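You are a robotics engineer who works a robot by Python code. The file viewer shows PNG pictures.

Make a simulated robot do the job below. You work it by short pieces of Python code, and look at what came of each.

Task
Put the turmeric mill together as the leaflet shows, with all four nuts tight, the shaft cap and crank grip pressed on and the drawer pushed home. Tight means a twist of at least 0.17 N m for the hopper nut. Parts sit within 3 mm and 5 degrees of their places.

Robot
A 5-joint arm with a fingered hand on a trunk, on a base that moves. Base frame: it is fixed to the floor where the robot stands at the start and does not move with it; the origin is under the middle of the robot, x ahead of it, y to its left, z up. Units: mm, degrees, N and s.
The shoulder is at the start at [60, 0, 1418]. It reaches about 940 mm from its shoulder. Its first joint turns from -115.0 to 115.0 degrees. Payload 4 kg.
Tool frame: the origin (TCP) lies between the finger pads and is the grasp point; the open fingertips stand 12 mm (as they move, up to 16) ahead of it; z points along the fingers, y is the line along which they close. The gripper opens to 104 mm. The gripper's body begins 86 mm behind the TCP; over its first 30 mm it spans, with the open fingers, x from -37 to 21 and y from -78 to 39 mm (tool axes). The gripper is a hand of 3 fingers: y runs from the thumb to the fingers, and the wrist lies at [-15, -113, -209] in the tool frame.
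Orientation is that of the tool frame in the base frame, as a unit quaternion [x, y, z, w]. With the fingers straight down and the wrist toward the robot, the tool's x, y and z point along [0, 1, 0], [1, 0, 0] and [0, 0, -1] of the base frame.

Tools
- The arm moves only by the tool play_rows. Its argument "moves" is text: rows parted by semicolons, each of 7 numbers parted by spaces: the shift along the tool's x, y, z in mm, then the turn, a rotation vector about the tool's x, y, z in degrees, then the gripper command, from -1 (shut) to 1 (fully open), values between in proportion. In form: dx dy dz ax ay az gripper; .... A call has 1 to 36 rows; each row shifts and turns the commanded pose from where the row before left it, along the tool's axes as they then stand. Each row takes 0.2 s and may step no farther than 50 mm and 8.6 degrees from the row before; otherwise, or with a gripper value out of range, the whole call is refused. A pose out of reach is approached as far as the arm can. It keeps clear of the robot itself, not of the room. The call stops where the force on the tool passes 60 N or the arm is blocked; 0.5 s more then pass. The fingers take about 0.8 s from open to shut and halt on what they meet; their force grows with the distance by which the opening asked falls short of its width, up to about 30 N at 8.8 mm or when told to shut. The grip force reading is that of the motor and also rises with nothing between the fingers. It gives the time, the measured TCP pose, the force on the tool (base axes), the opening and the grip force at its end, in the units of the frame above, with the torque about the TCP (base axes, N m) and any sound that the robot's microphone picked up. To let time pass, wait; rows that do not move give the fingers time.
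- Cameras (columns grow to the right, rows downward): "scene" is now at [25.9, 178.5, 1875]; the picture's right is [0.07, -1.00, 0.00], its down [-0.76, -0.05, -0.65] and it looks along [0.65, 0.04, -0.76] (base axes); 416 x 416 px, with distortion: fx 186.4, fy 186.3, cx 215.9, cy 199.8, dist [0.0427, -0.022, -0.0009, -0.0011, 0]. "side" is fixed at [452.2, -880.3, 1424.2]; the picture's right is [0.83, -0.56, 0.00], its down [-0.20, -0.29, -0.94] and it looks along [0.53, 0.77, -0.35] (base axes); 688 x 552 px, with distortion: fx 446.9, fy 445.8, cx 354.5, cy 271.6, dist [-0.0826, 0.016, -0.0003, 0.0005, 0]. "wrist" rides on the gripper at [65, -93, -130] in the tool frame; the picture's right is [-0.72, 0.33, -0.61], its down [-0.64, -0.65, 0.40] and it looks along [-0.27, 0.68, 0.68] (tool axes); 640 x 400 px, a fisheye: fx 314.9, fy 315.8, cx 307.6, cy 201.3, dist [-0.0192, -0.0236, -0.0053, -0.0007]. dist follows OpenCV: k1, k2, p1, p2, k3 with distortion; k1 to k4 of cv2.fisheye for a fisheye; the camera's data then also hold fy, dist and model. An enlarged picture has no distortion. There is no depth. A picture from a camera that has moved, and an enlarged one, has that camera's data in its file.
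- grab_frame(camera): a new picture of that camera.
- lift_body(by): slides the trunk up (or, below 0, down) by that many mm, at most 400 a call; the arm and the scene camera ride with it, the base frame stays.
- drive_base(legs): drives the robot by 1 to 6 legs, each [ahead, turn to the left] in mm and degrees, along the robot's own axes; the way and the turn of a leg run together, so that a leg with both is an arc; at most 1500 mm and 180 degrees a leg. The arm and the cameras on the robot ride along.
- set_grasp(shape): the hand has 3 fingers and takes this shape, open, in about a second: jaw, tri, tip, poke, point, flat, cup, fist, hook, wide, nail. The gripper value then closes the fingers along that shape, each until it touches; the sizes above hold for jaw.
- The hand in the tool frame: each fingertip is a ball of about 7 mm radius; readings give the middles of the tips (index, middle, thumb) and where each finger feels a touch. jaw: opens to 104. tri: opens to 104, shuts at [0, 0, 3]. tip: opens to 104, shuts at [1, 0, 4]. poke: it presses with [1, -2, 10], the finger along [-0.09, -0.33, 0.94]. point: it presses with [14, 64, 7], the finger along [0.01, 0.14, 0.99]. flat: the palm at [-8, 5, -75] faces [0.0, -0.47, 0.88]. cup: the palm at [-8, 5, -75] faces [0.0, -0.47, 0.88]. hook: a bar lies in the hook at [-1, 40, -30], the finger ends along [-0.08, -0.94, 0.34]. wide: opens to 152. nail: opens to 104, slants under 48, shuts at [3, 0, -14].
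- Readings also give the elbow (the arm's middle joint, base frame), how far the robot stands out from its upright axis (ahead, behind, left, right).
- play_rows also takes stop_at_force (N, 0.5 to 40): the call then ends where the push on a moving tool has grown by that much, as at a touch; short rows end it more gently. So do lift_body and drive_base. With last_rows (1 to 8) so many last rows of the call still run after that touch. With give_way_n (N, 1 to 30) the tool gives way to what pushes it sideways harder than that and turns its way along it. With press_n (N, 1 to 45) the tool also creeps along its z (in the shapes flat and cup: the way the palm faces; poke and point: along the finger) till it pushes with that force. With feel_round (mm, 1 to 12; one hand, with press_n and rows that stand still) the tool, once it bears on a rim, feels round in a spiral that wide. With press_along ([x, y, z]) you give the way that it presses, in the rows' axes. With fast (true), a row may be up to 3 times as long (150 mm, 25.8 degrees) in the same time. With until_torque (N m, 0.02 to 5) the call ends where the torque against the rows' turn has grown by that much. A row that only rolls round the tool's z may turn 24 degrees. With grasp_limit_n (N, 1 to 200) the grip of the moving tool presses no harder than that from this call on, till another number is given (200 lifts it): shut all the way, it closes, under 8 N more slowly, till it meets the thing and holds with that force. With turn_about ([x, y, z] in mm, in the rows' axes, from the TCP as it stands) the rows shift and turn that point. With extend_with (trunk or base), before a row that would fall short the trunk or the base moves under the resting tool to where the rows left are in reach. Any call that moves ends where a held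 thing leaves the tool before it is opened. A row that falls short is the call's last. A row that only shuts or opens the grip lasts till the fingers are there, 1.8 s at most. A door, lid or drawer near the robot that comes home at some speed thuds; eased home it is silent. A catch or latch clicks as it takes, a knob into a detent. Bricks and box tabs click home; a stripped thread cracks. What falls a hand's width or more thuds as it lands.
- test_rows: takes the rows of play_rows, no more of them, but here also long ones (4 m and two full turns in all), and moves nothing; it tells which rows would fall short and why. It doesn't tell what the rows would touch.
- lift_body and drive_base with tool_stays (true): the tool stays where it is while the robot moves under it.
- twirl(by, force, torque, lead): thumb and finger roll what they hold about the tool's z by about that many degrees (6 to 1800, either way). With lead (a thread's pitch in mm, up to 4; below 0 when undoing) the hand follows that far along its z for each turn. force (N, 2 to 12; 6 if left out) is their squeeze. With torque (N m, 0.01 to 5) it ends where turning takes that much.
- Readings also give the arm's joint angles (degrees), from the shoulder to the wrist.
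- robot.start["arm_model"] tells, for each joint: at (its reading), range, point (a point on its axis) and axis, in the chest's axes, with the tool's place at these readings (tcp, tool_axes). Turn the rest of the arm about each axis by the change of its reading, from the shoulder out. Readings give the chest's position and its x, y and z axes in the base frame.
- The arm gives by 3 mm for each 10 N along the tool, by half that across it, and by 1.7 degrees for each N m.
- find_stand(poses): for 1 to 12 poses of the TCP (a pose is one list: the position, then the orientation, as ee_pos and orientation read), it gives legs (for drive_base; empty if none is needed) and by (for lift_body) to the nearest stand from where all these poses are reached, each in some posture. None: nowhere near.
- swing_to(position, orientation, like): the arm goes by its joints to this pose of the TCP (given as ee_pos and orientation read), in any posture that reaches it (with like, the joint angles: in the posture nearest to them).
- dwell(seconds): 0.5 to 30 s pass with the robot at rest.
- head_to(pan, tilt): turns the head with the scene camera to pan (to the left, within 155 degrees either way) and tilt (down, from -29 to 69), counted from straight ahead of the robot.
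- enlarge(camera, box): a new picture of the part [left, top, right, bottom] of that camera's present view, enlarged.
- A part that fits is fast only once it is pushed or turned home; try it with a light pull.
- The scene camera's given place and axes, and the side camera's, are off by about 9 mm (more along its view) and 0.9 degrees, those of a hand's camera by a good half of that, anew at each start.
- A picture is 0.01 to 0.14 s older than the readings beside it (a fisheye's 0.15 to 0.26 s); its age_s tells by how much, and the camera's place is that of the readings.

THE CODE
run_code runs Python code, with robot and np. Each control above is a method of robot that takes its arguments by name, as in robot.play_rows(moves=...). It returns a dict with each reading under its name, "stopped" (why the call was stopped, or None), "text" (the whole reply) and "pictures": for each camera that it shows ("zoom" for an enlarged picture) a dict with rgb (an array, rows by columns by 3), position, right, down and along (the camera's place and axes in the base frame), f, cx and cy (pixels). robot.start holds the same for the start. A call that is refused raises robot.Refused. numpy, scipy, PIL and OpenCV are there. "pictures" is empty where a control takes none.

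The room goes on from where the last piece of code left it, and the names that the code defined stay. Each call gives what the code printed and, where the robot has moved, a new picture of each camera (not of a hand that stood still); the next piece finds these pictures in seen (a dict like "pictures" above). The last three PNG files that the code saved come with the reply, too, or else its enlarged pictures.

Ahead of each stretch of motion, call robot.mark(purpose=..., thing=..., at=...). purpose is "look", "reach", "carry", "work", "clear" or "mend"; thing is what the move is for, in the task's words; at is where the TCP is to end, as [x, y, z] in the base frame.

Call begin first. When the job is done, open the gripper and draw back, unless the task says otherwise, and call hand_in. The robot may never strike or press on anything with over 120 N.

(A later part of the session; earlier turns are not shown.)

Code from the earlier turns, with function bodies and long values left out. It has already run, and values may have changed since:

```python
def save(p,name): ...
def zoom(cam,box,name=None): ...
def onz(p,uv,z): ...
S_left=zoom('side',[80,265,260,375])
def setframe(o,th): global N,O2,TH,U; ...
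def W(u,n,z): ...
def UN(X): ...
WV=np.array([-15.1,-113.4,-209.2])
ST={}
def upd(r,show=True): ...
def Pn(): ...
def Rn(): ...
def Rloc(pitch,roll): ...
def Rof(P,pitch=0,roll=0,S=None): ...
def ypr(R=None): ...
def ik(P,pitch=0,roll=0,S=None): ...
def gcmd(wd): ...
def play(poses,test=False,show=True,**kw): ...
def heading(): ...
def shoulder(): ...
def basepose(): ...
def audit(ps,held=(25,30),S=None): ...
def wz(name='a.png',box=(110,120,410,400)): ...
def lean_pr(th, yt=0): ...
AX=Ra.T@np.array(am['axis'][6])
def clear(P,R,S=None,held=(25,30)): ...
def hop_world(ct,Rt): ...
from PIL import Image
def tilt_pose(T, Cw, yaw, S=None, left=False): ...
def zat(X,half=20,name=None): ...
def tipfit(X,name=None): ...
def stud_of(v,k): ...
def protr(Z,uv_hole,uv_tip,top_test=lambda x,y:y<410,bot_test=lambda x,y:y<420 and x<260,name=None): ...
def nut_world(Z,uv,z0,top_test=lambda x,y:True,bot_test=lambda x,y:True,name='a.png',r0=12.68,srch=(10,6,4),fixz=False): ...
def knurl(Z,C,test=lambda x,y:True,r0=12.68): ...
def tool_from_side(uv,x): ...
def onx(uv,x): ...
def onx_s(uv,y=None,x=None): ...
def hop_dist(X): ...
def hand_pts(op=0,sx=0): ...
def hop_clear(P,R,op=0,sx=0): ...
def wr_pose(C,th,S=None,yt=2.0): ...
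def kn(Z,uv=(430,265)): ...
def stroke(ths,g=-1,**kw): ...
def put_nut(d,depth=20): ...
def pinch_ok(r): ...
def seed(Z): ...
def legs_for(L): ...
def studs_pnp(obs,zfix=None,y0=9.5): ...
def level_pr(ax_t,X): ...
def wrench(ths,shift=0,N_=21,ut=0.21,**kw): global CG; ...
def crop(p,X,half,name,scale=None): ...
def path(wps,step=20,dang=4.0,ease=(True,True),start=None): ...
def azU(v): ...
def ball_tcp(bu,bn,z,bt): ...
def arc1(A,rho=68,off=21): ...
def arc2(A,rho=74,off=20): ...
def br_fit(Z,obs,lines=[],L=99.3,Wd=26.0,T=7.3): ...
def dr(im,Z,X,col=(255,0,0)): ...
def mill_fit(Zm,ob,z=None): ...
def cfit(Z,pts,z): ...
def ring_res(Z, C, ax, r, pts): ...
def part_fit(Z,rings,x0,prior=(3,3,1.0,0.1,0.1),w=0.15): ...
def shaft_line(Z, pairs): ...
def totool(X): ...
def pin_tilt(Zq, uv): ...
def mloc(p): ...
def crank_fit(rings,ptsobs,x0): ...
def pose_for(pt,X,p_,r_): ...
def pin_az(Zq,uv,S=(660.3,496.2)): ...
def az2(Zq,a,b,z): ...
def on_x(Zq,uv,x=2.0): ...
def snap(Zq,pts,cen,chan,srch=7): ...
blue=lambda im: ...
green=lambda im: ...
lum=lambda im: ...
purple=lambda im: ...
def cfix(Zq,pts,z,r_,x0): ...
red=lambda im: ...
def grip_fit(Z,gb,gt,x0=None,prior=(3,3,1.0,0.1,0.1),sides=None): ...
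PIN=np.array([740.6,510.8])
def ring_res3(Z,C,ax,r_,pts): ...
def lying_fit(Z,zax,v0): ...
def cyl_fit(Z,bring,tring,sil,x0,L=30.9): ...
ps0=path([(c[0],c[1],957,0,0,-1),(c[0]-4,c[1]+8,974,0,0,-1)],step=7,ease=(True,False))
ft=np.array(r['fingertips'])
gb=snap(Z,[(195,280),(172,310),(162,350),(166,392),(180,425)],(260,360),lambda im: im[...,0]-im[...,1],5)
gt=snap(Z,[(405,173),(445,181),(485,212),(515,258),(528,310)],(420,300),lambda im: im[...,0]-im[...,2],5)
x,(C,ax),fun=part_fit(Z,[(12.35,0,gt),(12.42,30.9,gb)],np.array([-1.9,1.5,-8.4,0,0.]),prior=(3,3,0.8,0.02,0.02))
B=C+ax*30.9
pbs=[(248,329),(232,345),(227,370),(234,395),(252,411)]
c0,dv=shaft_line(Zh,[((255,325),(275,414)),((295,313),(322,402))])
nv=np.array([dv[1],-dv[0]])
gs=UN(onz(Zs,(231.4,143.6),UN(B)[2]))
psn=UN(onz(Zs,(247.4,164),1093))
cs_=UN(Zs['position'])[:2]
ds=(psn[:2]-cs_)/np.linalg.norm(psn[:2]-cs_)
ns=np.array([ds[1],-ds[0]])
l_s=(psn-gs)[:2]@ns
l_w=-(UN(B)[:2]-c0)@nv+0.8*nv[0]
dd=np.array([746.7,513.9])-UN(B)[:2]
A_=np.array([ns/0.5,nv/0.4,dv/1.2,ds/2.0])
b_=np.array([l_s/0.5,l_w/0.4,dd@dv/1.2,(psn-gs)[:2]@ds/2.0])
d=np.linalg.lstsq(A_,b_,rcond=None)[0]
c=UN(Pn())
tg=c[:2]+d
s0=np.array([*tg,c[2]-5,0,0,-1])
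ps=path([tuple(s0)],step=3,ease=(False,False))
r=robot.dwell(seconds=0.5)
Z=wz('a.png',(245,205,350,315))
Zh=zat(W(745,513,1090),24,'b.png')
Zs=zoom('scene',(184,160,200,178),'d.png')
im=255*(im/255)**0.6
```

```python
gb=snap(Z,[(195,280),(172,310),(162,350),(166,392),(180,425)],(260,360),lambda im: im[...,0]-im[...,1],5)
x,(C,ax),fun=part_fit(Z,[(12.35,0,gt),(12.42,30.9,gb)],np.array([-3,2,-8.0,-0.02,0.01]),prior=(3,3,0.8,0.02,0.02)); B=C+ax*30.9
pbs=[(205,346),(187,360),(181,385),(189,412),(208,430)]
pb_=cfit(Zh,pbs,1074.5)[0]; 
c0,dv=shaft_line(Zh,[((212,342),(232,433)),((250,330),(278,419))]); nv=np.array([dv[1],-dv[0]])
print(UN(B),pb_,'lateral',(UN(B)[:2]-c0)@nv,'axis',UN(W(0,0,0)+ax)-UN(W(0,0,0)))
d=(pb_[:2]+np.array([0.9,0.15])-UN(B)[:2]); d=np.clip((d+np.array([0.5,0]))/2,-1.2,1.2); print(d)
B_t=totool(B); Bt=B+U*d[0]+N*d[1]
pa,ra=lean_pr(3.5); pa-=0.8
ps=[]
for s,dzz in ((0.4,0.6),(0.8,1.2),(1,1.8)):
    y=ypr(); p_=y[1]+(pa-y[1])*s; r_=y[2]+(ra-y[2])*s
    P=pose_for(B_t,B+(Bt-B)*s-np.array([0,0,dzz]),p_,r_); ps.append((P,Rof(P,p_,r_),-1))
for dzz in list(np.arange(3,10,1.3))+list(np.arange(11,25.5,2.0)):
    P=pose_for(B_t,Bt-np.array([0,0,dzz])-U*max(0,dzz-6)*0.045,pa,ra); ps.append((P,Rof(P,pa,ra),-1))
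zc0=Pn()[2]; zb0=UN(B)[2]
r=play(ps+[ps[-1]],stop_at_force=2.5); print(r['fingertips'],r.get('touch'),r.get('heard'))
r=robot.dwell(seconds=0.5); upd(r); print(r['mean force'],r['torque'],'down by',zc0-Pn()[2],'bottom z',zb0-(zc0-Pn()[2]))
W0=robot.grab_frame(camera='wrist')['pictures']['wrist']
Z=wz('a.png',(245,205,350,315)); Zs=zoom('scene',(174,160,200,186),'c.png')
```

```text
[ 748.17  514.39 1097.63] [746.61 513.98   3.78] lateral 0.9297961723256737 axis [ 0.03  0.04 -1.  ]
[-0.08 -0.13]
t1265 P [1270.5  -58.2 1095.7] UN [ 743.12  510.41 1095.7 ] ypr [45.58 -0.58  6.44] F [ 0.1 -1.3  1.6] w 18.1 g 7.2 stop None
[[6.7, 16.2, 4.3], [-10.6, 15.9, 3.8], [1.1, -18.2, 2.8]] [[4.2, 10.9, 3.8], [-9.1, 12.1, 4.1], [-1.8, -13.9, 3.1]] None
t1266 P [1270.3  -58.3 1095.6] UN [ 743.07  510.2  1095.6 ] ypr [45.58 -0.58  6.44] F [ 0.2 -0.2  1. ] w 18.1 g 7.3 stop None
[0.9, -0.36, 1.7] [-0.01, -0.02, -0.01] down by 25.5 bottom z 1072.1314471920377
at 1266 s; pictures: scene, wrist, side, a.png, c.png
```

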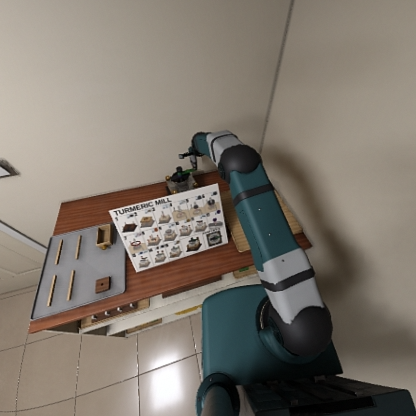

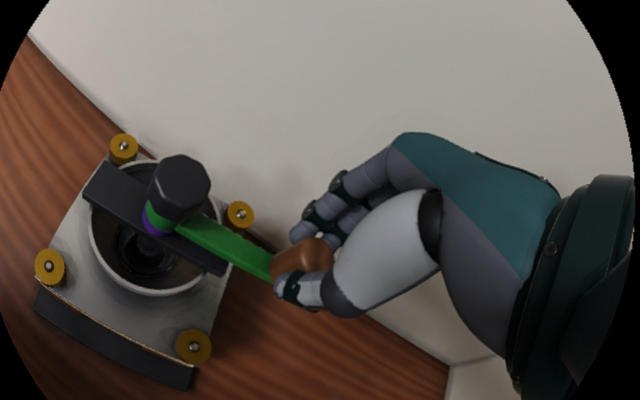

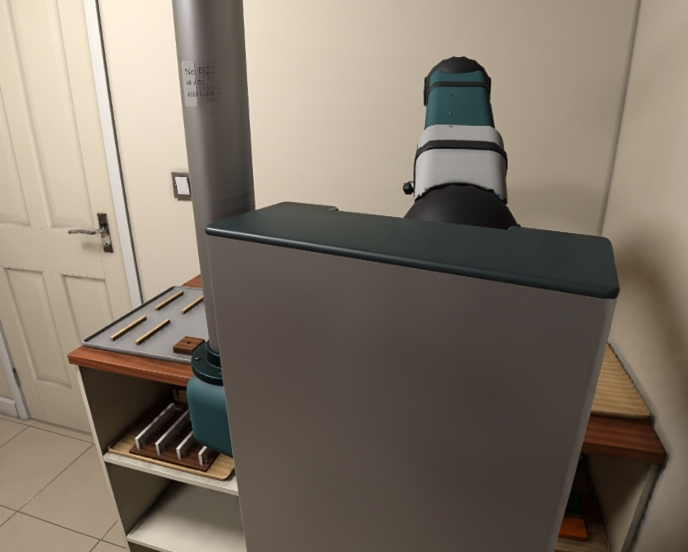

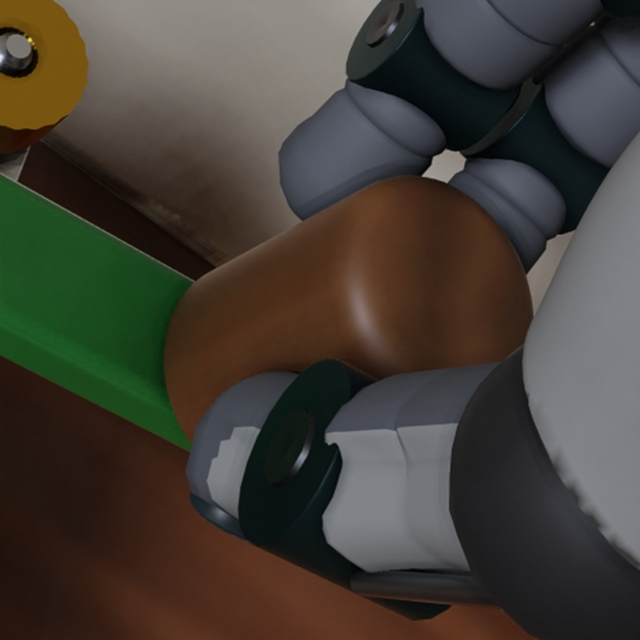

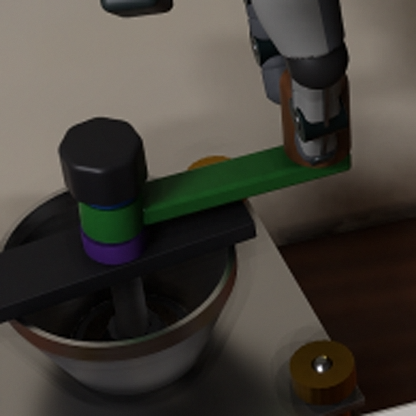

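```python
robot.mark(purpose='work',thing='brown crank grip (press home)',at=[float(v) for v in Pn()-np.array([0,0,3])])
z0=Pn()[2]
r=robot.play_rows(moves='0 0 0 0 0 0 -1; 0 0 0 0 0 0 -1',grasp_limit_n=18); upd(r); print(r.get('heard'))
r=robot.play_rows(moves='; '.join(['0 0 0 0 0 0 -1']*6),press_n=9); upd(r); print(r['mean force'],r['fingertips'],r.get('touch'),'heard',r.get('heard'),Pn()[2]-z0)
W0=robot.grab_frame(camera='wrist')['pictures']['wrist']
Z=wz('a.png',(245,205,350,315)); Zs=zoom('scene',(168,160,202,194),'c.png')
```

```text
t1267 P [1270.   -58.1 1095.3] UN [ 742.72  510.1  1095.3 ] ypr [45.58 -0.58  6.44] F [0.7 0.1 1.4] w 18.1 g 12.6 stop None
None
t1268 P [1271.   -58.4 1090.6] UN [ 743.6   510.66 1090.6 ] ypr [45.37 -0.39  6.14] F [-0.6 -0.5  7.2] w 17.4 g 18.6 stop None
[0.68, -0.49, 4.46] [[5.7, 12.1, 3.1], [-11.1, 15.4, 3.2], [0.6, -16.1, 2.9]] [[2.4, 10.7, 3.4], [-10.0, 10.4, 2.6], [-1.5, -11.4, 3.5]] heard snap -5.0
at 1268 s; pictures: scene, wrist, side, a.png, c.png
```

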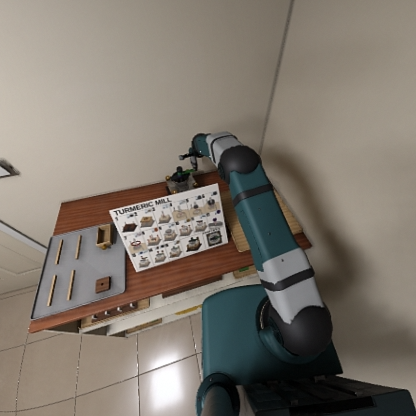

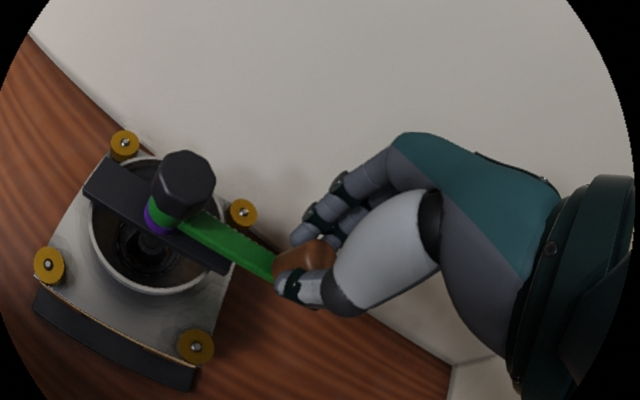

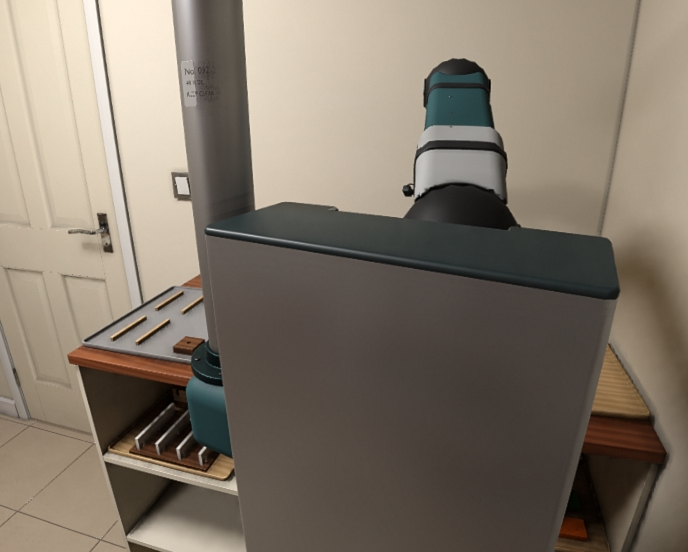

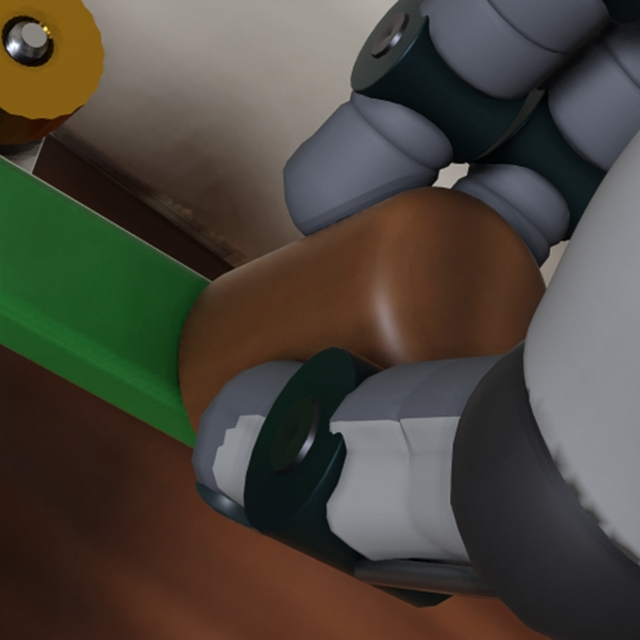

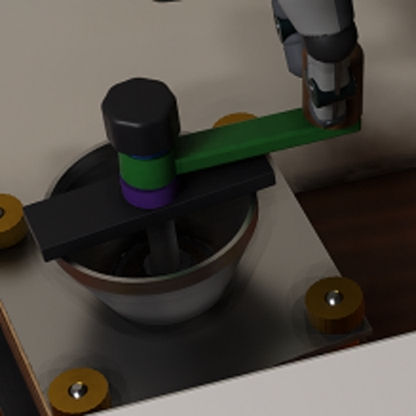

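```python
robot.mark(purpose='work',thing='brown crank grip (light pull to check)',at=[float(v) for v in Pn()+np.array([0,0,12])])
r=robot.play_rows(moves='; '.join(['0 0 -2.8 0 0 0 -1']*5+['0 0 0 0 0 0 -1']*3),grasp_limit_n=12); upd(r); print(r['mean force'],Pn()[2])
zu=Pn()[2]
r=robot.play_rows(moves='; '.join(['0 0 -1.2 0 0 0 -1']*9+['0 0 0 0 0 0 -1']*2),stop_at_force=2.2); upd(r); print(r.get('mean force'),r.get('heard'))
r=robot.dwell(seconds=0.5); upd(r); print(r['mean force'],Pn()[2]-zu,r.get('heard'))
W0=robot.grab_frame(camera='wrist')['pictures']['wrist']
Z=wz('a.png',(245,205,350,315)); Zs=zoom('scene',(168,160,202,194),'c.png')
```

```text
t1270 P [1270.6  -58.5 1099.9] UN [ 743.42  510.29 1099.9 ] ypr [45.43 -0.5   6.08] F [-2.9  2.1 -1.9] w 16.6 g 12.2 stop None
[-2.02, 2.43, -1.65] 1099.9
t1272 P [1270.2  -58.9 1109.9] UN [ 743.45  509.73 1109.9 ] ypr [45.43 -0.5   6.08] F [-1.2  2.6 -2.5] w 16.3 g 12.3 stop None
[-2.34, 2.14, -3.0] None
t1273 P [1270.3  -58.9 1110. ] UN [ 743.52  509.8  1110.  ] ypr [45.43 -0.5   6.08] F [-1.8  2.2 -2.5] w 16.3 g 12.3 stop None
[-1.98, 2.0, -2.81] 10.099999999999909 None
at 1273 s; pictures: scene, wrist, side, a.png, c.png
```

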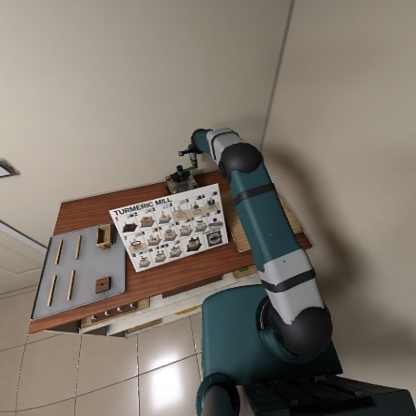

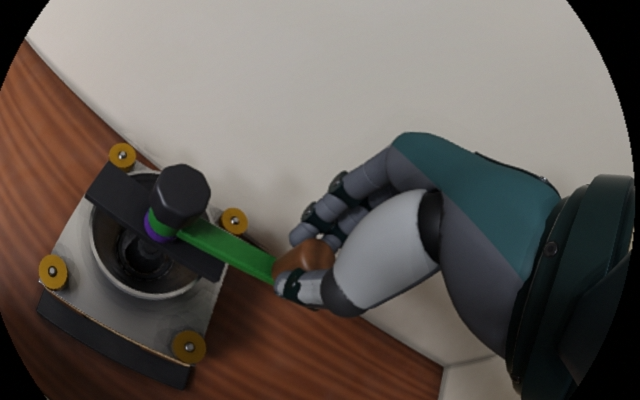

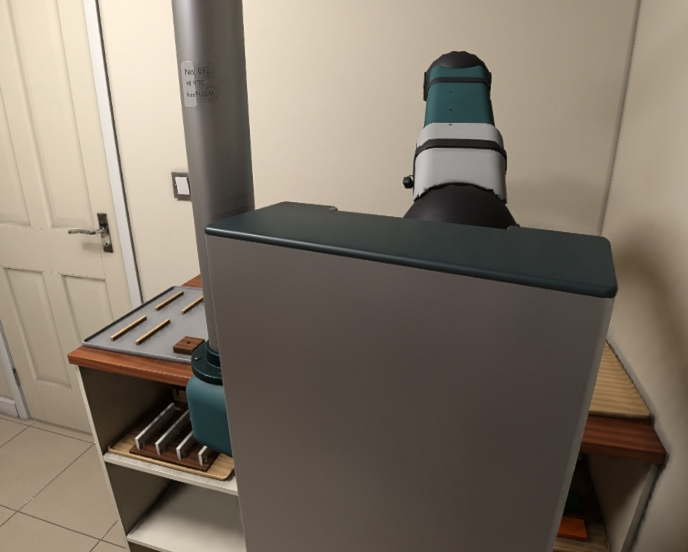

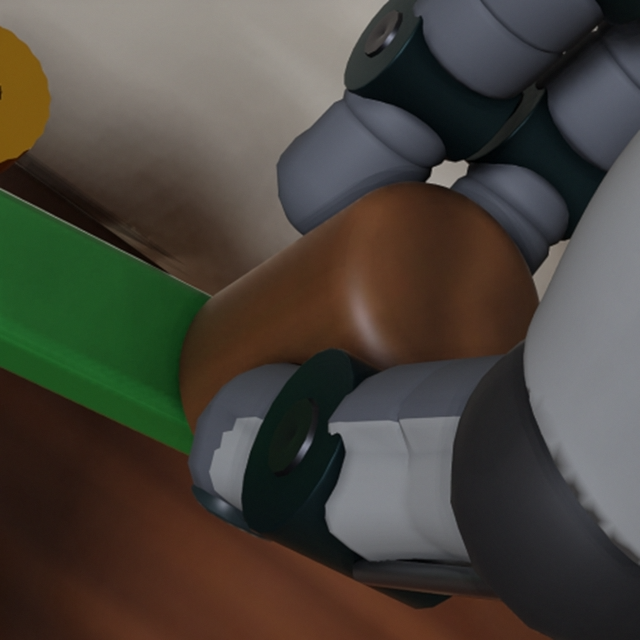

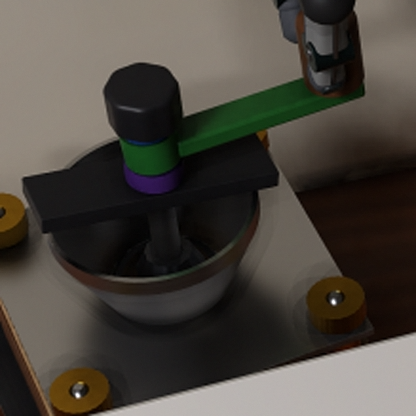

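```python
R=Rn(); dv_=R.T@(-U*2.0-np.array([0,0,11.5]))/9
print((np.array(r['mean force'])@U),(np.array(r['mean force'])@N))
robot.mark(purpose='mend',thing='crank and bridge (set back down)',at=[float(v) for v in Pn()-np.array([0,0,12])])
r=robot.play_rows(moves='; '.join([f'{dv_[0]:.2f} {dv_[1]:.2f} {dv_[2]:.2f} 0 0 0 -1']*9+['0 0 0 0 0 0 -1']*3),grasp_limit_n=8); upd(r); F=np.array(r['mean force']); print(F@U,F@N,F[2],r.get('heard'))
W0=robot.grab_frame(camera='wrist')['pictures']['wrist']
Z=wz('a.png',(70,140,250,320)); Zs=zoom('scene',(168,160,202,194),'c.png')
```

```text
-2.8085948997824346 -0.17942878508225957
t1275 P [1269.5  -59.  1100. ] UN [ 743.07  509.13 1100.  ] ypr [45.53 -0.64  6.19] F [-2.6  2.1 -1.4] w 16.5 g 8.2 stop None
-2.352987942089279 -0.3110429944275544 -0.81 None
at 1275 s; pictures: scene, wrist, side, a.png, c.png
```

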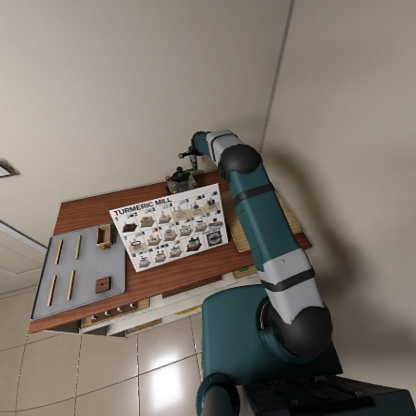

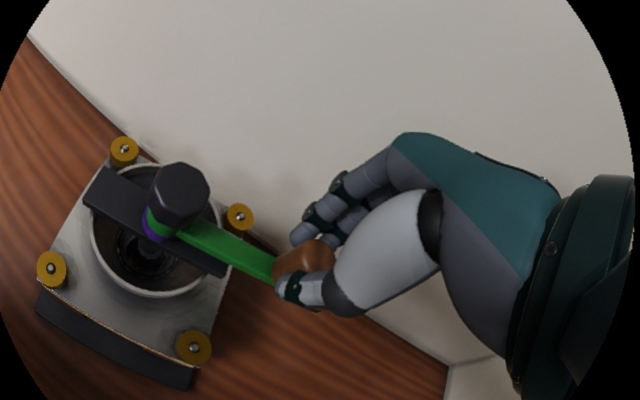

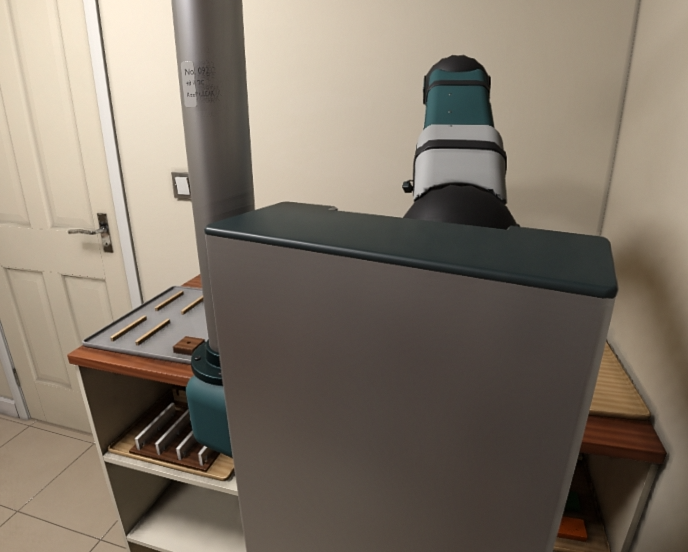

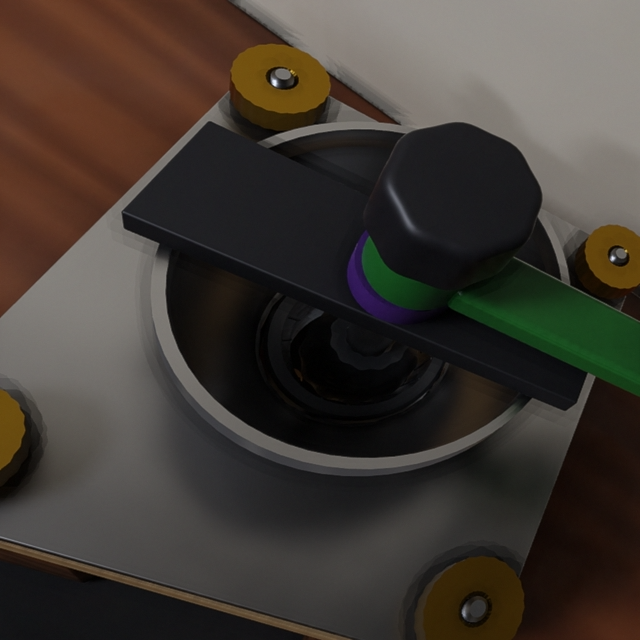

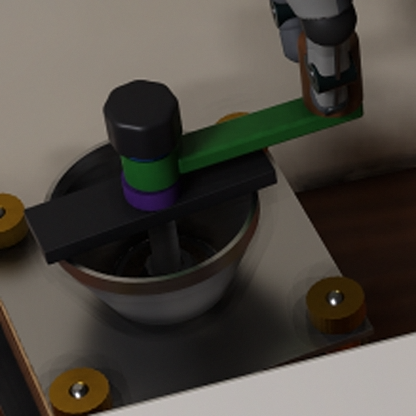

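```python
R=Rn(); dv_=R.T@(-U*2.4-np.array([0,0,1.6]))/2
r=robot.play_rows(moves='; '.join([f'{dv_[0]:.2f} {dv_[1]:.2f} {dv_[2]:.2f} 0 0 0 -1']*2+['0 0 0 0 0 0 -1']*4),grasp_limit_n=6); upd(r); F=np.array(r['mean force']); print(F@U,F@N,F[2],r.get('heard'))
W0=robot.grab_frame(camera='wrist')['pictures']['wrist']
Zm=wz('a.png',(25,125,275,375)); Zs=zoom('scene',(168,160,202,194),'c.png')
```

```text
t1277 P [1268.7  -57.1 1098.3] UN [ 741.11  509.78 1098.3 ] ypr [45.77 -0.47  6.5 ] F [ 0.2 -0.2 -0.2] w 16.9 g 4.1 stop None
-0.01750589910511433 0.25395579043707894 -0.06 None
at 1278 s; pictures: scene, wrist, side, a.png, c.png
```

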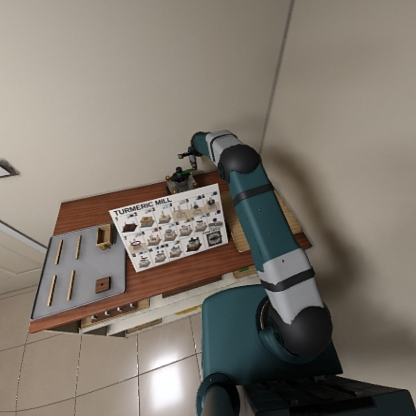

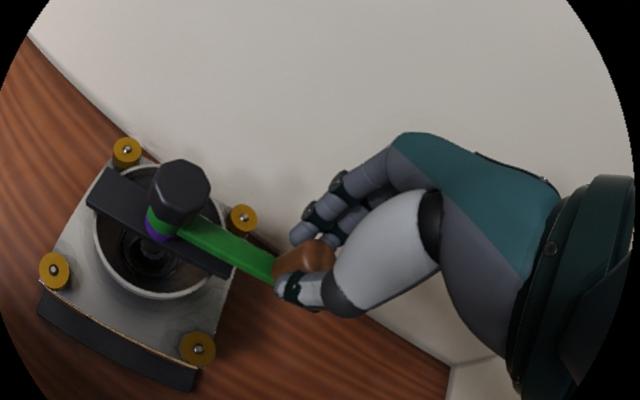

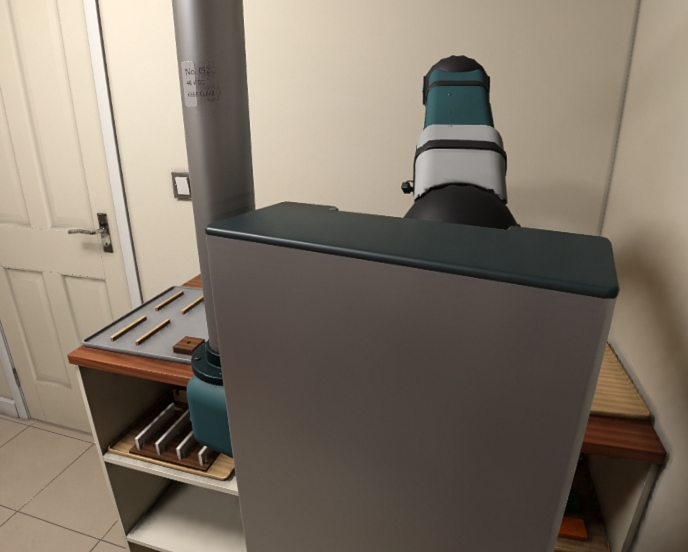

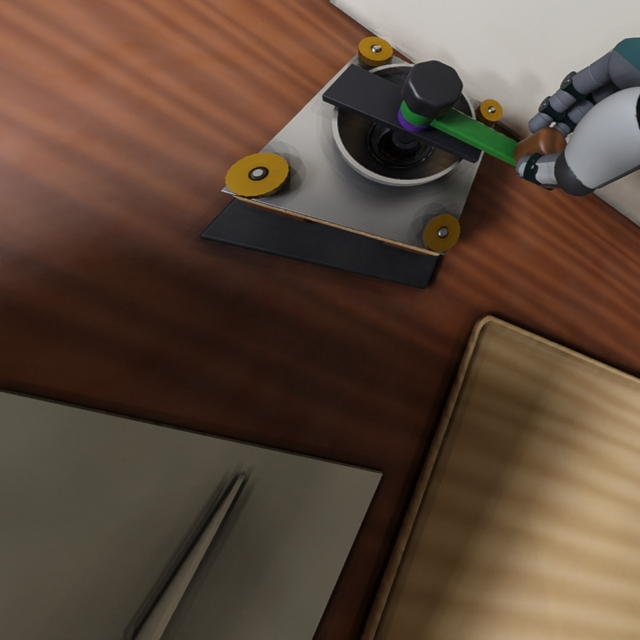

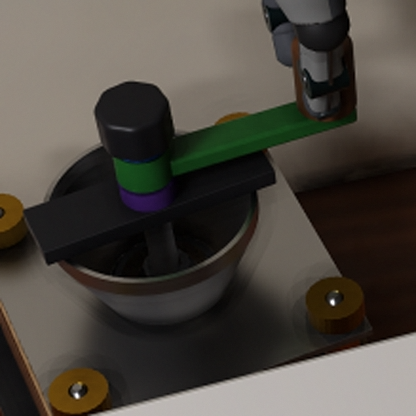

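```python
ZmW=Zm
Zb=zat(W(672,495,1055),72,'a.png')
Zk=zat(W(705,503,1075),42,'b.png')
print('studs',az2(ZmW,(258,173),(443,233),1022.6),az2(ZmW,(258,173),(376,48),1022.6),az2(ZmW,(376,48),(491,110),1022.6))
S4=[UN(onz(ZmW,uv,1022.6))[:2] for uv in ((258,173),(443,233),(376,48),(491,110))]; print(np.round(S4,1),np.mean(S4,0))
```

```text
studs (9.7, 110.5) (99.9, 109.8) (9.5, 109.4)
[[620.  432.9]
 [728.9 451.5]
 [601.1 541.1]
 [709.  559.2]] [664.78 496.18]
at 1278 s; pictures: a.png, b.png
```

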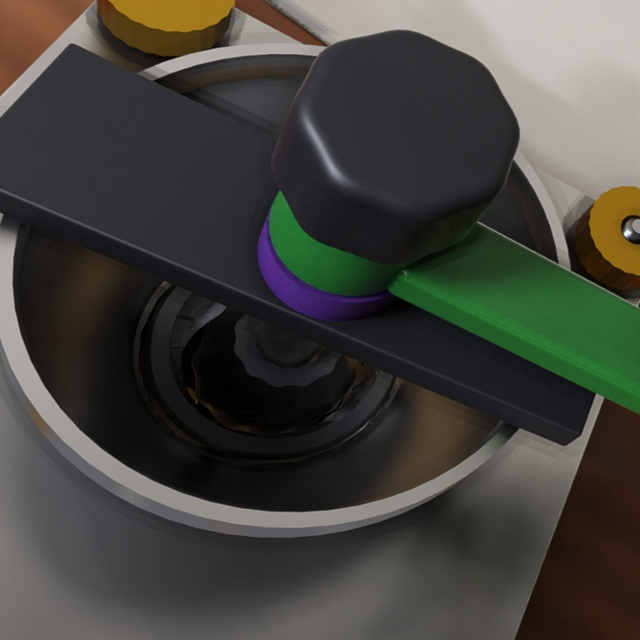

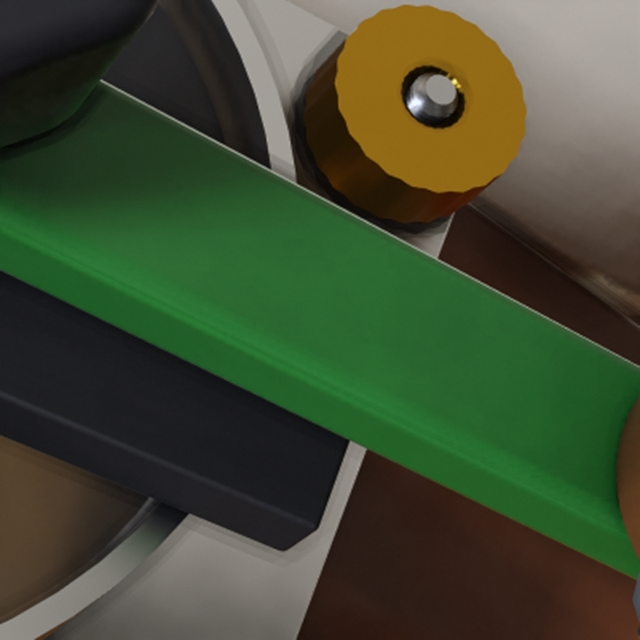

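```python
print('bridge near top edge',az2(Zb,(5,192),(577,434),1060),'bottom edge',az2(Zb,(5,213),(566,444),1052.7))
FLc=UN(onz(Zb,(72,44),1060))[:2]; NRc=UN(onz(Zb,(578,434),1060))[:2]; print('corners',FLc,NRc,'centre',(FLc+NRc)/2,np.linalg.norm(FLc-NRc))
outer=[(150,70),(215,47),(290,43),(520,155),(548,205),(567,260),(505,440),(440,492),(360,522),(280,528),(190,510),(100,462),(35,395),(5,335)]
print('rim',cfit(Zb,outer,1052.7))
pb=[(265,228),(257,255),(265,283),(290,308),(330,321),(365,316),(392,300)]
print('bushing',cfit(Zb,pb,1060))
print('crank far edge',az2(Zk,(105,82),(635,366),1076),'near bottom edge',az2(Zk,(5,274),(630,577),1068.7))
lt=[(405,30),(483,67),(520,137),(330,45)]
print('cap',cfit(Zb,lt,1106))
```

```text
bridge near top edge (10.9, 90.8) bottom edge (11.2, 91.6)
corners [615.29 499.87] [716.01 493.01] centre [665.65 496.44] 100.95326190413584
rim (array([664.63, 496.55,  43.2 ]), 0.43)
bushing (array([666.  , 495.34,  11.37]), 0.05)
crank far edge (8.3, 49.7) near bottom edge (8.9, 57.0)
cap (array([666.18, 495.78,  14.42]), 0.1)
at 1278 s; pictures: none, as the robot has not moved
```

```python
ZD1=zoom('scene',(88,218,120,256),'a.png')
ZD2=zoom('scene',(30,205,135,320),'b.png')
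print('leaflet foot corner',UN(onz(ZmW,(381,472),922)),UN(onz(ZmW,(5,392),922)),UN(onz(ZmW,(335,620),922)),'rib',UN(onz(ZmW,(243,476),922)))
print('foot plate',UN(onz(ZmW,(201,237),929)),UN(onz(ZmW,(429,287),929)))
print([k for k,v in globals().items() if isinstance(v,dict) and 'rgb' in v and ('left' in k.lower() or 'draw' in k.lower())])
save(S_left,'c.png')
```

```text
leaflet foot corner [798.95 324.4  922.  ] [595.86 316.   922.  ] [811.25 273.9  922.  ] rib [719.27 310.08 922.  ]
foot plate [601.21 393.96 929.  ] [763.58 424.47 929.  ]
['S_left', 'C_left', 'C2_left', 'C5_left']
at 1278 s; pictures: a.png, b.png, c.png
```

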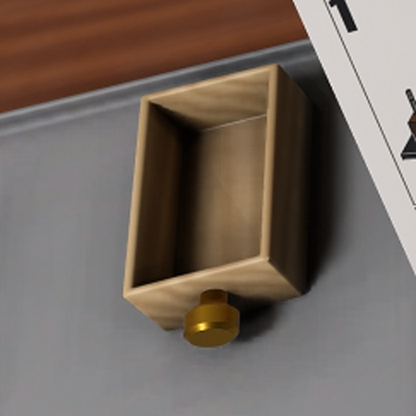

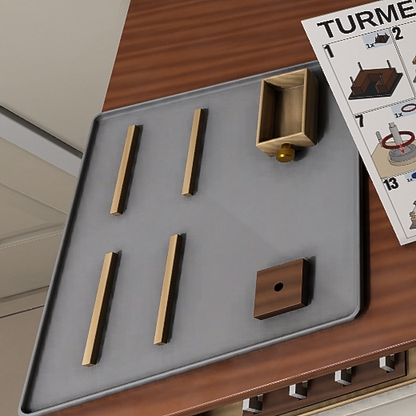

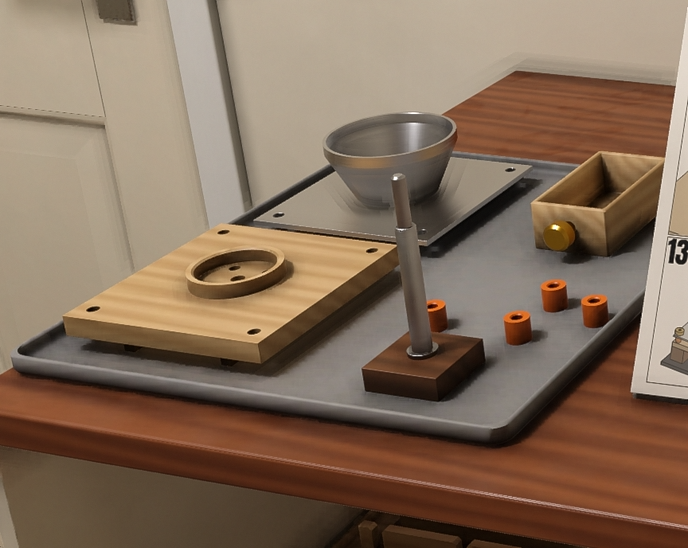

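```python
print('leaflet TL by scene',UN(onz(ZD2,(302,21),1183)),'BL',UN(onz(ZD2,(402,244),922)))
for z in (960,963):
    Cd={k:UN(onz(ZD1,uv,z))[:2].round(1) for k,uv in dict(FL=(123,295),FR=(270,258),BR=(277,63),BL=(141,96)).items()}
    print(z,Cd,np.linalg.norm(Cd['FL']-Cd['FR']).round(1),np.linalg.norm(Cd['FR']-Cd['BR']).round(1),np.degrees(np.arctan2(*(Cd['BR']-Cd['FR']+Cd['BL']-Cd['FL']))).round(1))
print('FR bottom',UN(onz(ZD1,(305,292),925)),'knob face',UN(onz(ZD1,(210,335),943)))
print('battens',[UN(onz(ZD2,uv,935)).round(0) for uv in [(200,108),(187,190),(176,235),(160,338)]],'block',[UN(onz(ZD2,uv,940)).round(0) for uv in [(257,272),(304,258),(301,303),(254,316)]])
print('tray far rim',[UN(onz(ZD2,uv,934)).round(0) for uv in [(200,92),(310,63)]],'right rim',[UN(onz(ZD2,uv,934)).round(0) for uv in [(362,200),(360,310)]])
Xd=W(257,272,957)
for th in (0,10,20,28,35):
    for yt in (0,):
        p_,r_=lean_pr(th,yt); P=pose_for(np.array([0,0,3.6]),Xd,p_,r_); R=Rof(P,p_,r_); k=ik(P,p_,r_)
        print(th,round(p_,1),round(r_,1),'y az',round(azU(R[:,1]),1),clear(P,R,held=(13,13)),None if k[0] is None else k[0].round(0),round(k[1]))
for y_ in (-150,-165):
  for p_ in (-10,-15,-20,-25,-30,-37):
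    o=[]
    for z in (960,985,1005):
        P=W(662-y_*0.17,496.5+y_*0.985,z); R=Rof(P,p_,0); o.append(clear(P,R,held=(13,13)))
    print(y_,p_,o,ik(P,p_,0)[0],round(azU(R[:,1]),1))
```

```text
leaflet TL by scene [ 391.24  260.85 1183.  ] BL [399.11 111.52 922.  ]
960 {'FL': array([243. , 272.5]), 'FR': array([300.4, 272.2]), 'BR': array([300. , 370.8]), 'BL': array([243.2, 370.6])} 57.4 98.6 -0.1
963 {'FL': array([244.5, 270.6]), 'FR': array([301.7, 270.3]), 'BR': array([301.3, 368.5]), 'BL': array([244.8, 368.3])} 57.2 98.2 -0.0
FR bottom [300.04 273.2  925.  ] knob face [270.32 253.65 943.  ]
battens [array([155., 366., 935.]), array([154., 250., 935.]), array([149., 195., 935.]), array([149.,  81., 935.])] block [array([246., 120., 940.]), array([296., 121., 940.]), array([295.,  71., 940.]), array([247.,  72., 940.])]
tray far rim [array([152., 393., 934.]), array([292., 398., 934.])] right rim [array([359., 175., 934.]), array([355.,  47., 934.])]
0 0.0 0.0 y az 137.1 (3.9, 'wrist') [-59.  74.  53.  15.] 654
10 1.1 16.3 y az 123.4 (-7.7, 'wrist') [-58.  73.  57.  12.] 646
20 4.4 31.2 y az 111.4 (-21.2, 'wrist') [-58.  72.  63.   4.] 632
28 8.2 41.5 y az 103.6 (-31.3, 'wrist') [-58.  71.  67.  -3.] 619
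35 12.1 49.3 y az 98.1 (-38.1, 'wrist') [-57.  71.  71. -11.] 608
-150 -10 [(-38.1, 'wrist'), (-26.8, 'wrist'), (-17.8, 'wrist')] [-23.41  48.93  95.33   8.74] 101.4
-150 -15 [(-17.5, 'wrist'), (-8.4, 'wrist'), (-6.2, 'cam')] [-23.41  50.55  90.49  16.96] 101.4
-150 -20 [(2.7, 'wrist'), (9.9, 'wrist'), (3.6, 'cam')] [-23.41  52.65  85.18  25.17] 101.4
-150 -25 [(16.7, 'fore'), (24.1, 'cam'), (14.8, 'cam')] [-23.41  55.22  79.36  33.42] 101.4
-150 -30 [(25.4, 'fore'), (35.4, 'cam'), (28.5, 'cam')] [-23.41  58.28  72.96  41.76] 101.4
-150 -37 [(33.7, 'fore'), (52.5, 'fore'), (49.0, 'cam')] [-23.41  63.52  62.71  53.77] 101.4
-165 -10 [(-40.6, 'wrist'), (-40.1, 'wrist'), (-31.1, 'wrist')] [-23.45  47.28  98.94   6.78] 101.4
-165 -15 [(-31.5, 'wrist'), (-22.1, 'wrist'), (-14.7, 'wrist')] [-23.45  48.78  94.28  14.93] 101.4
-165 -20 [(-11.4, 'wrist'), (-4.3, 'wrist'), (-9.4, 'cam')] [-23.45  50.74  89.2   23.06] 101.4
-165 -25 [(8.5, 'wrist'), (11.5, 'cam'), (1.1, 'cam')] [-23.45  53.15  83.67  31.18] 101.4
-165 -30 [(18.9, 'fore'), (22.8, 'cam'), (13.9, 'cam')] [-23.45  56.01  77.64  39.34] 101.4
-165 -37 [(29.3, 'fore'), (39.9, 'cam'), (34.1, 'cam')] [-23.45  60.85  68.18  50.97] 101.4
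at 1278 s; pictures: none, as the robot has not moved
```

```python
R=Rn(); dv_=R.T@(N*1.2-U*0.2); g40=gcmd(40)
robot.mark(purpose='clear',thing='brown crank grip',at=[float(v) for v in W(701,262,1232)])
r=robot.play_rows(moves=f'{dv_[0]:.2f} {dv_[1]:.2f} {dv_[2]:.2f} 0 0 0 -1; 0 0 0 0 0 0 {g40}; 0 0 0 0 0 0 {g40}'); upd(r); ST['g']=g40
c=UN(Pn()); y=ypr()
wps=[(c[0]+1.5,c[1],1122,y[1],y[2],g40),(c[0]+1,c[1]-8,1150,0,4,g40),(728,440,1205,-3,1,g40),(712,345,1232,-7,0,g40),(701,262,1234,-10,0,g40)]
ps=path(wps[:1],step=11,ease=(True,False))+path(wps[1:],step=28,ease=(False,True),start=np.array(wps[0]))
print(len(ps)); ok=audit(ps,held=(13,13))
print(basepose(),heading(),UN(shoulder()))
if ok:
    r=play(ps)
    print(r['stands out'],r['joint angles'])
    Zs=zoom('scene',(164,158,204,198),'c.png')
    W0=robot.grab_frame(camera='wrist')['pictures']['wrist']
```

```text
t1279 P [1268.1  -54.6 1098.3] UN [ 738.83  510.97 1098.3 ] ypr [45.77 -0.47  6.5 ] F [ 0.5  0.  -0.9] w 39.8 g 0.1 stop None
15
rows 15 leaflet gap 38 held at [ 702.59  275.31 1233.94] D 458..632 wall 22
[ 709.6  -630.8    28.99] 28.9922765016664 [ 819.04 -229.95 1302.09]
t1283 P [1055.4 -188.8 1234.1] UN [ 700.33  262.44 1234.1 ] ypr [53.01 -9.93  0.12] F [ 0.1 -0.9 -0.1] w 39.8 g 0.1 stop None
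[587.0, 286.0, 326.0, 326.0] [-23.9, 13.3, 0.0, 110.1, 0.0, 29.6, -0.1]
at 1283 s; pictures: scene, wrist, side, c.png
```

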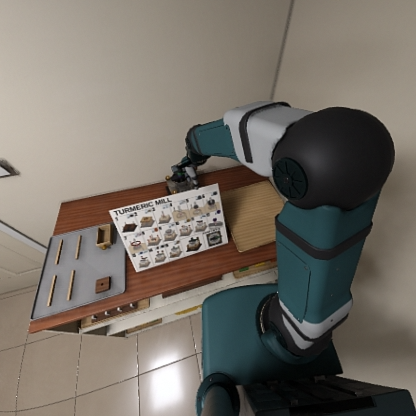

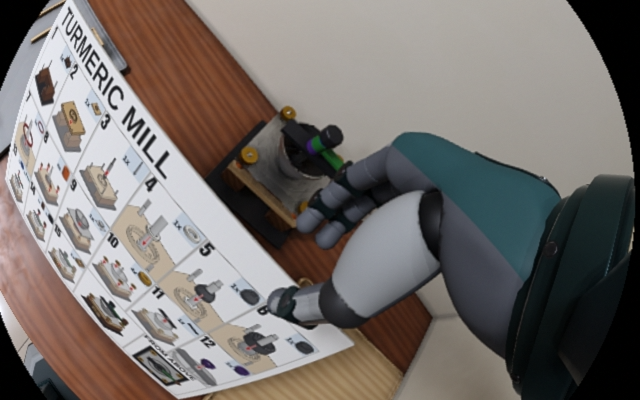

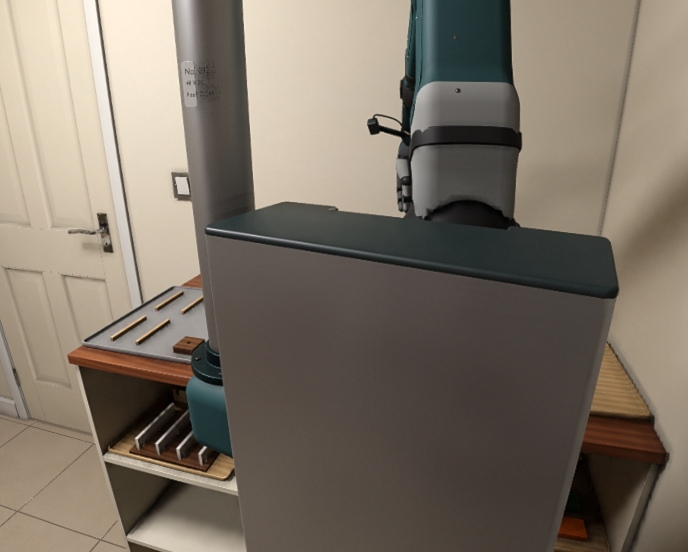

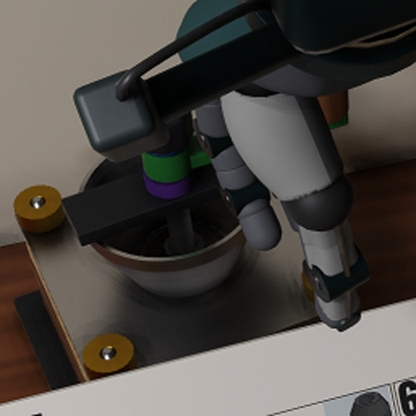

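```python
import inspect
import dis
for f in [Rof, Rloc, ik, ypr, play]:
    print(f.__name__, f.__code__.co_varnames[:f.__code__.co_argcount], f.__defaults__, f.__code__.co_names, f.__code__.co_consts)
print({k:ST[k] for k in ['ee_pos','orientation','joint angles','elbow','trunk travel left (down, up)','robot x, y, heading','stands out','chest position','head pan, tilt','width']})
print(UN(Pn()), ypr(), UN(shoulder()), WV, AX)
for c in ['scene','side','wrist']:
    p=robot.grab_frame(camera=c)['pictures'][c]; save(p,c+'.png')
```

```text
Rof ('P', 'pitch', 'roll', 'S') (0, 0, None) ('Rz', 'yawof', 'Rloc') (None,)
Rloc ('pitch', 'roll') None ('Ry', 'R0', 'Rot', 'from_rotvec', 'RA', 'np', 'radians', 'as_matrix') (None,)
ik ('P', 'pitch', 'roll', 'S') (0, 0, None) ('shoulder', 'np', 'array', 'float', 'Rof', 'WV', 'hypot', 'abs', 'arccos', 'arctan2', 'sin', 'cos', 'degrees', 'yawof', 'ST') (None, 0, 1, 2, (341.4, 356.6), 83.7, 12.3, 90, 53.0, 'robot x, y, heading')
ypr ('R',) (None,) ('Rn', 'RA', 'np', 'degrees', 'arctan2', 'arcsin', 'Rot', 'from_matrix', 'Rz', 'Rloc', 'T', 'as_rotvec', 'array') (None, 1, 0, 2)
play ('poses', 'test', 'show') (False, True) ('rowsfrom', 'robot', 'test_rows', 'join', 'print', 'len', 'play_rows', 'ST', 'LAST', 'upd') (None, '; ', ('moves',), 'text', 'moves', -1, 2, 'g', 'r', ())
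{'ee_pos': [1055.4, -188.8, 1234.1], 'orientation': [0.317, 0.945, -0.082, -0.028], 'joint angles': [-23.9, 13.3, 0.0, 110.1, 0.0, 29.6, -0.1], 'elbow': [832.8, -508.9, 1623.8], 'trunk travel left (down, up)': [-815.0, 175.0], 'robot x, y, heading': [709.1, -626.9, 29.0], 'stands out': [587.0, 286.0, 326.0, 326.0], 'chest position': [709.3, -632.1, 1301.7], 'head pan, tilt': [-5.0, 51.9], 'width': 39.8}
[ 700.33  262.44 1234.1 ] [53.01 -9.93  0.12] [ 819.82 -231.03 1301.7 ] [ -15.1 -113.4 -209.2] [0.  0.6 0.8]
at 1283 s; pictures: scene.png, side.png, wrist.png
```

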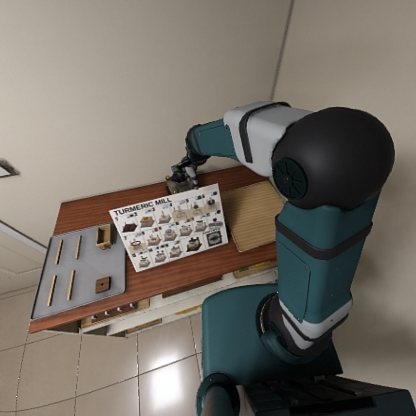

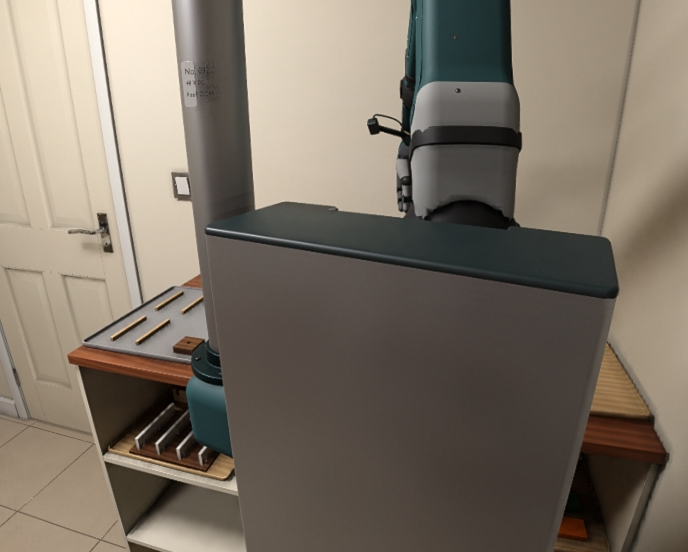

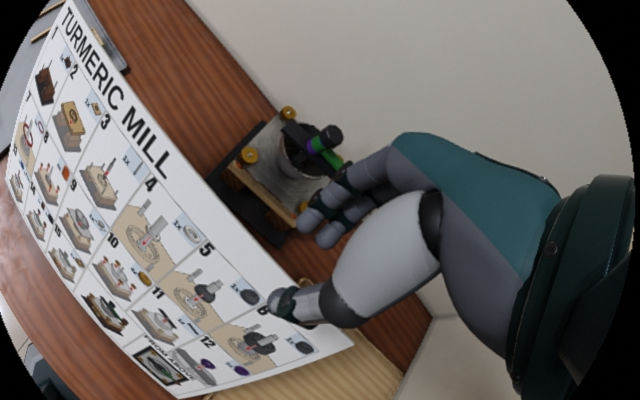

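```python
z1=zoom('scene',[80,210,130,260],'a.png')
z2=zoom('scene',[165,220,230,275],'b.png')
z3=zoom('wrist',[180,80,380,260],'c.png')
```

```text
at 1283 s; pictures: a.png, b.png, c.png
```

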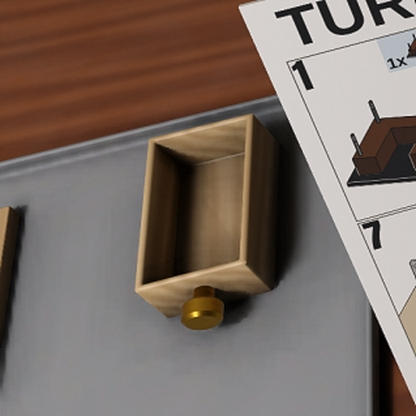

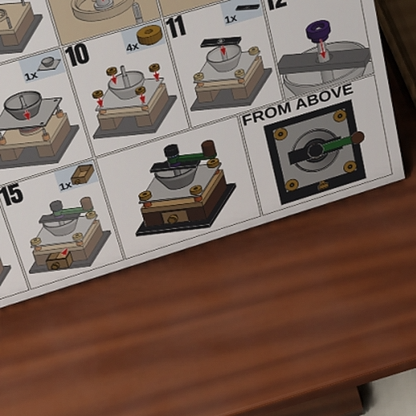

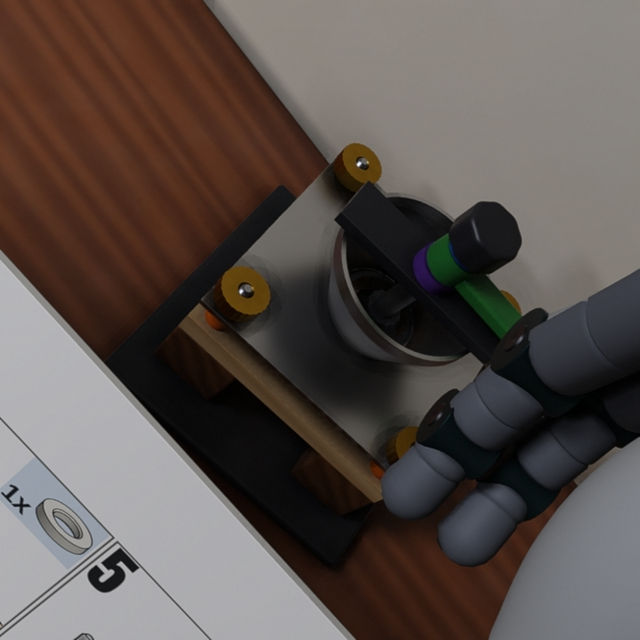

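```python
robot.mark(purpose='reach', thing='drawer', at=[float(v) for v in W(259,262,945)])
r=robot.drive_base(legs=[[-73,0],[0,102]], tool_stays=True)
upd(r); print(r['text'])
print(UN(Pn()), ypr(), UN(shoulder()), heading(), UN(np.r_[ST['chest position']]))
```

```text
t1284 P [1054.7 -190.4 1234.5] UN [ 701.07  260.86 1234.5 ] ypr [ 50.77 -10.21  -2.04] F [-0.5  0.2  0. ] w 39.8 g 0.1 stop None
time_s: 1284.5
ee_pos: [1054.7, -190.4, 1234.5]
orientation: [0.32, 0.943, -0.087, -0.021]
wrist_force: [-0.5, 0.2, 0.0]
torque: [0.05, -0.01, 0.0]
width: 39.8
grasp_force: 0.1
shape: jaw
fingertips: [[6.1, 27.4, 4.1], [-11.5, 28.4, 3.9], [-0.2, -28.6, 2.9]]
joint angles: [-21.8, 21.4, 0.0, 98.6, 0.0, 33.2, -2.1]
elbow: [810.4, -509.1, 1604.2]
trunk travel left (down, up): [-815.0, 175.0]
robot x, y, heading: [658.9, -658.0, 29.1]
stands out: [644.0, 286.0, 326.0, 326.0]
chest position: [659.6, -659.2, 1301.9]
chest axes: [[0.8751, 0.484, -0.0003], [-0.484, 0.8751, -0.0001], [0.0002, 0.0002, 1.0]]
head pan, tilt: [-5.0, 51.9]
cut short: leg 1
[ 701.07  260.86 1234.5 ] [ 50.77 -10.21  -2.04] [ 807.66 -286.32 1301.88] 28.9460884409414 [ 795.07 -344.98 1301.9 ]
at 1285 s; pictures: scene, wrist, side
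```

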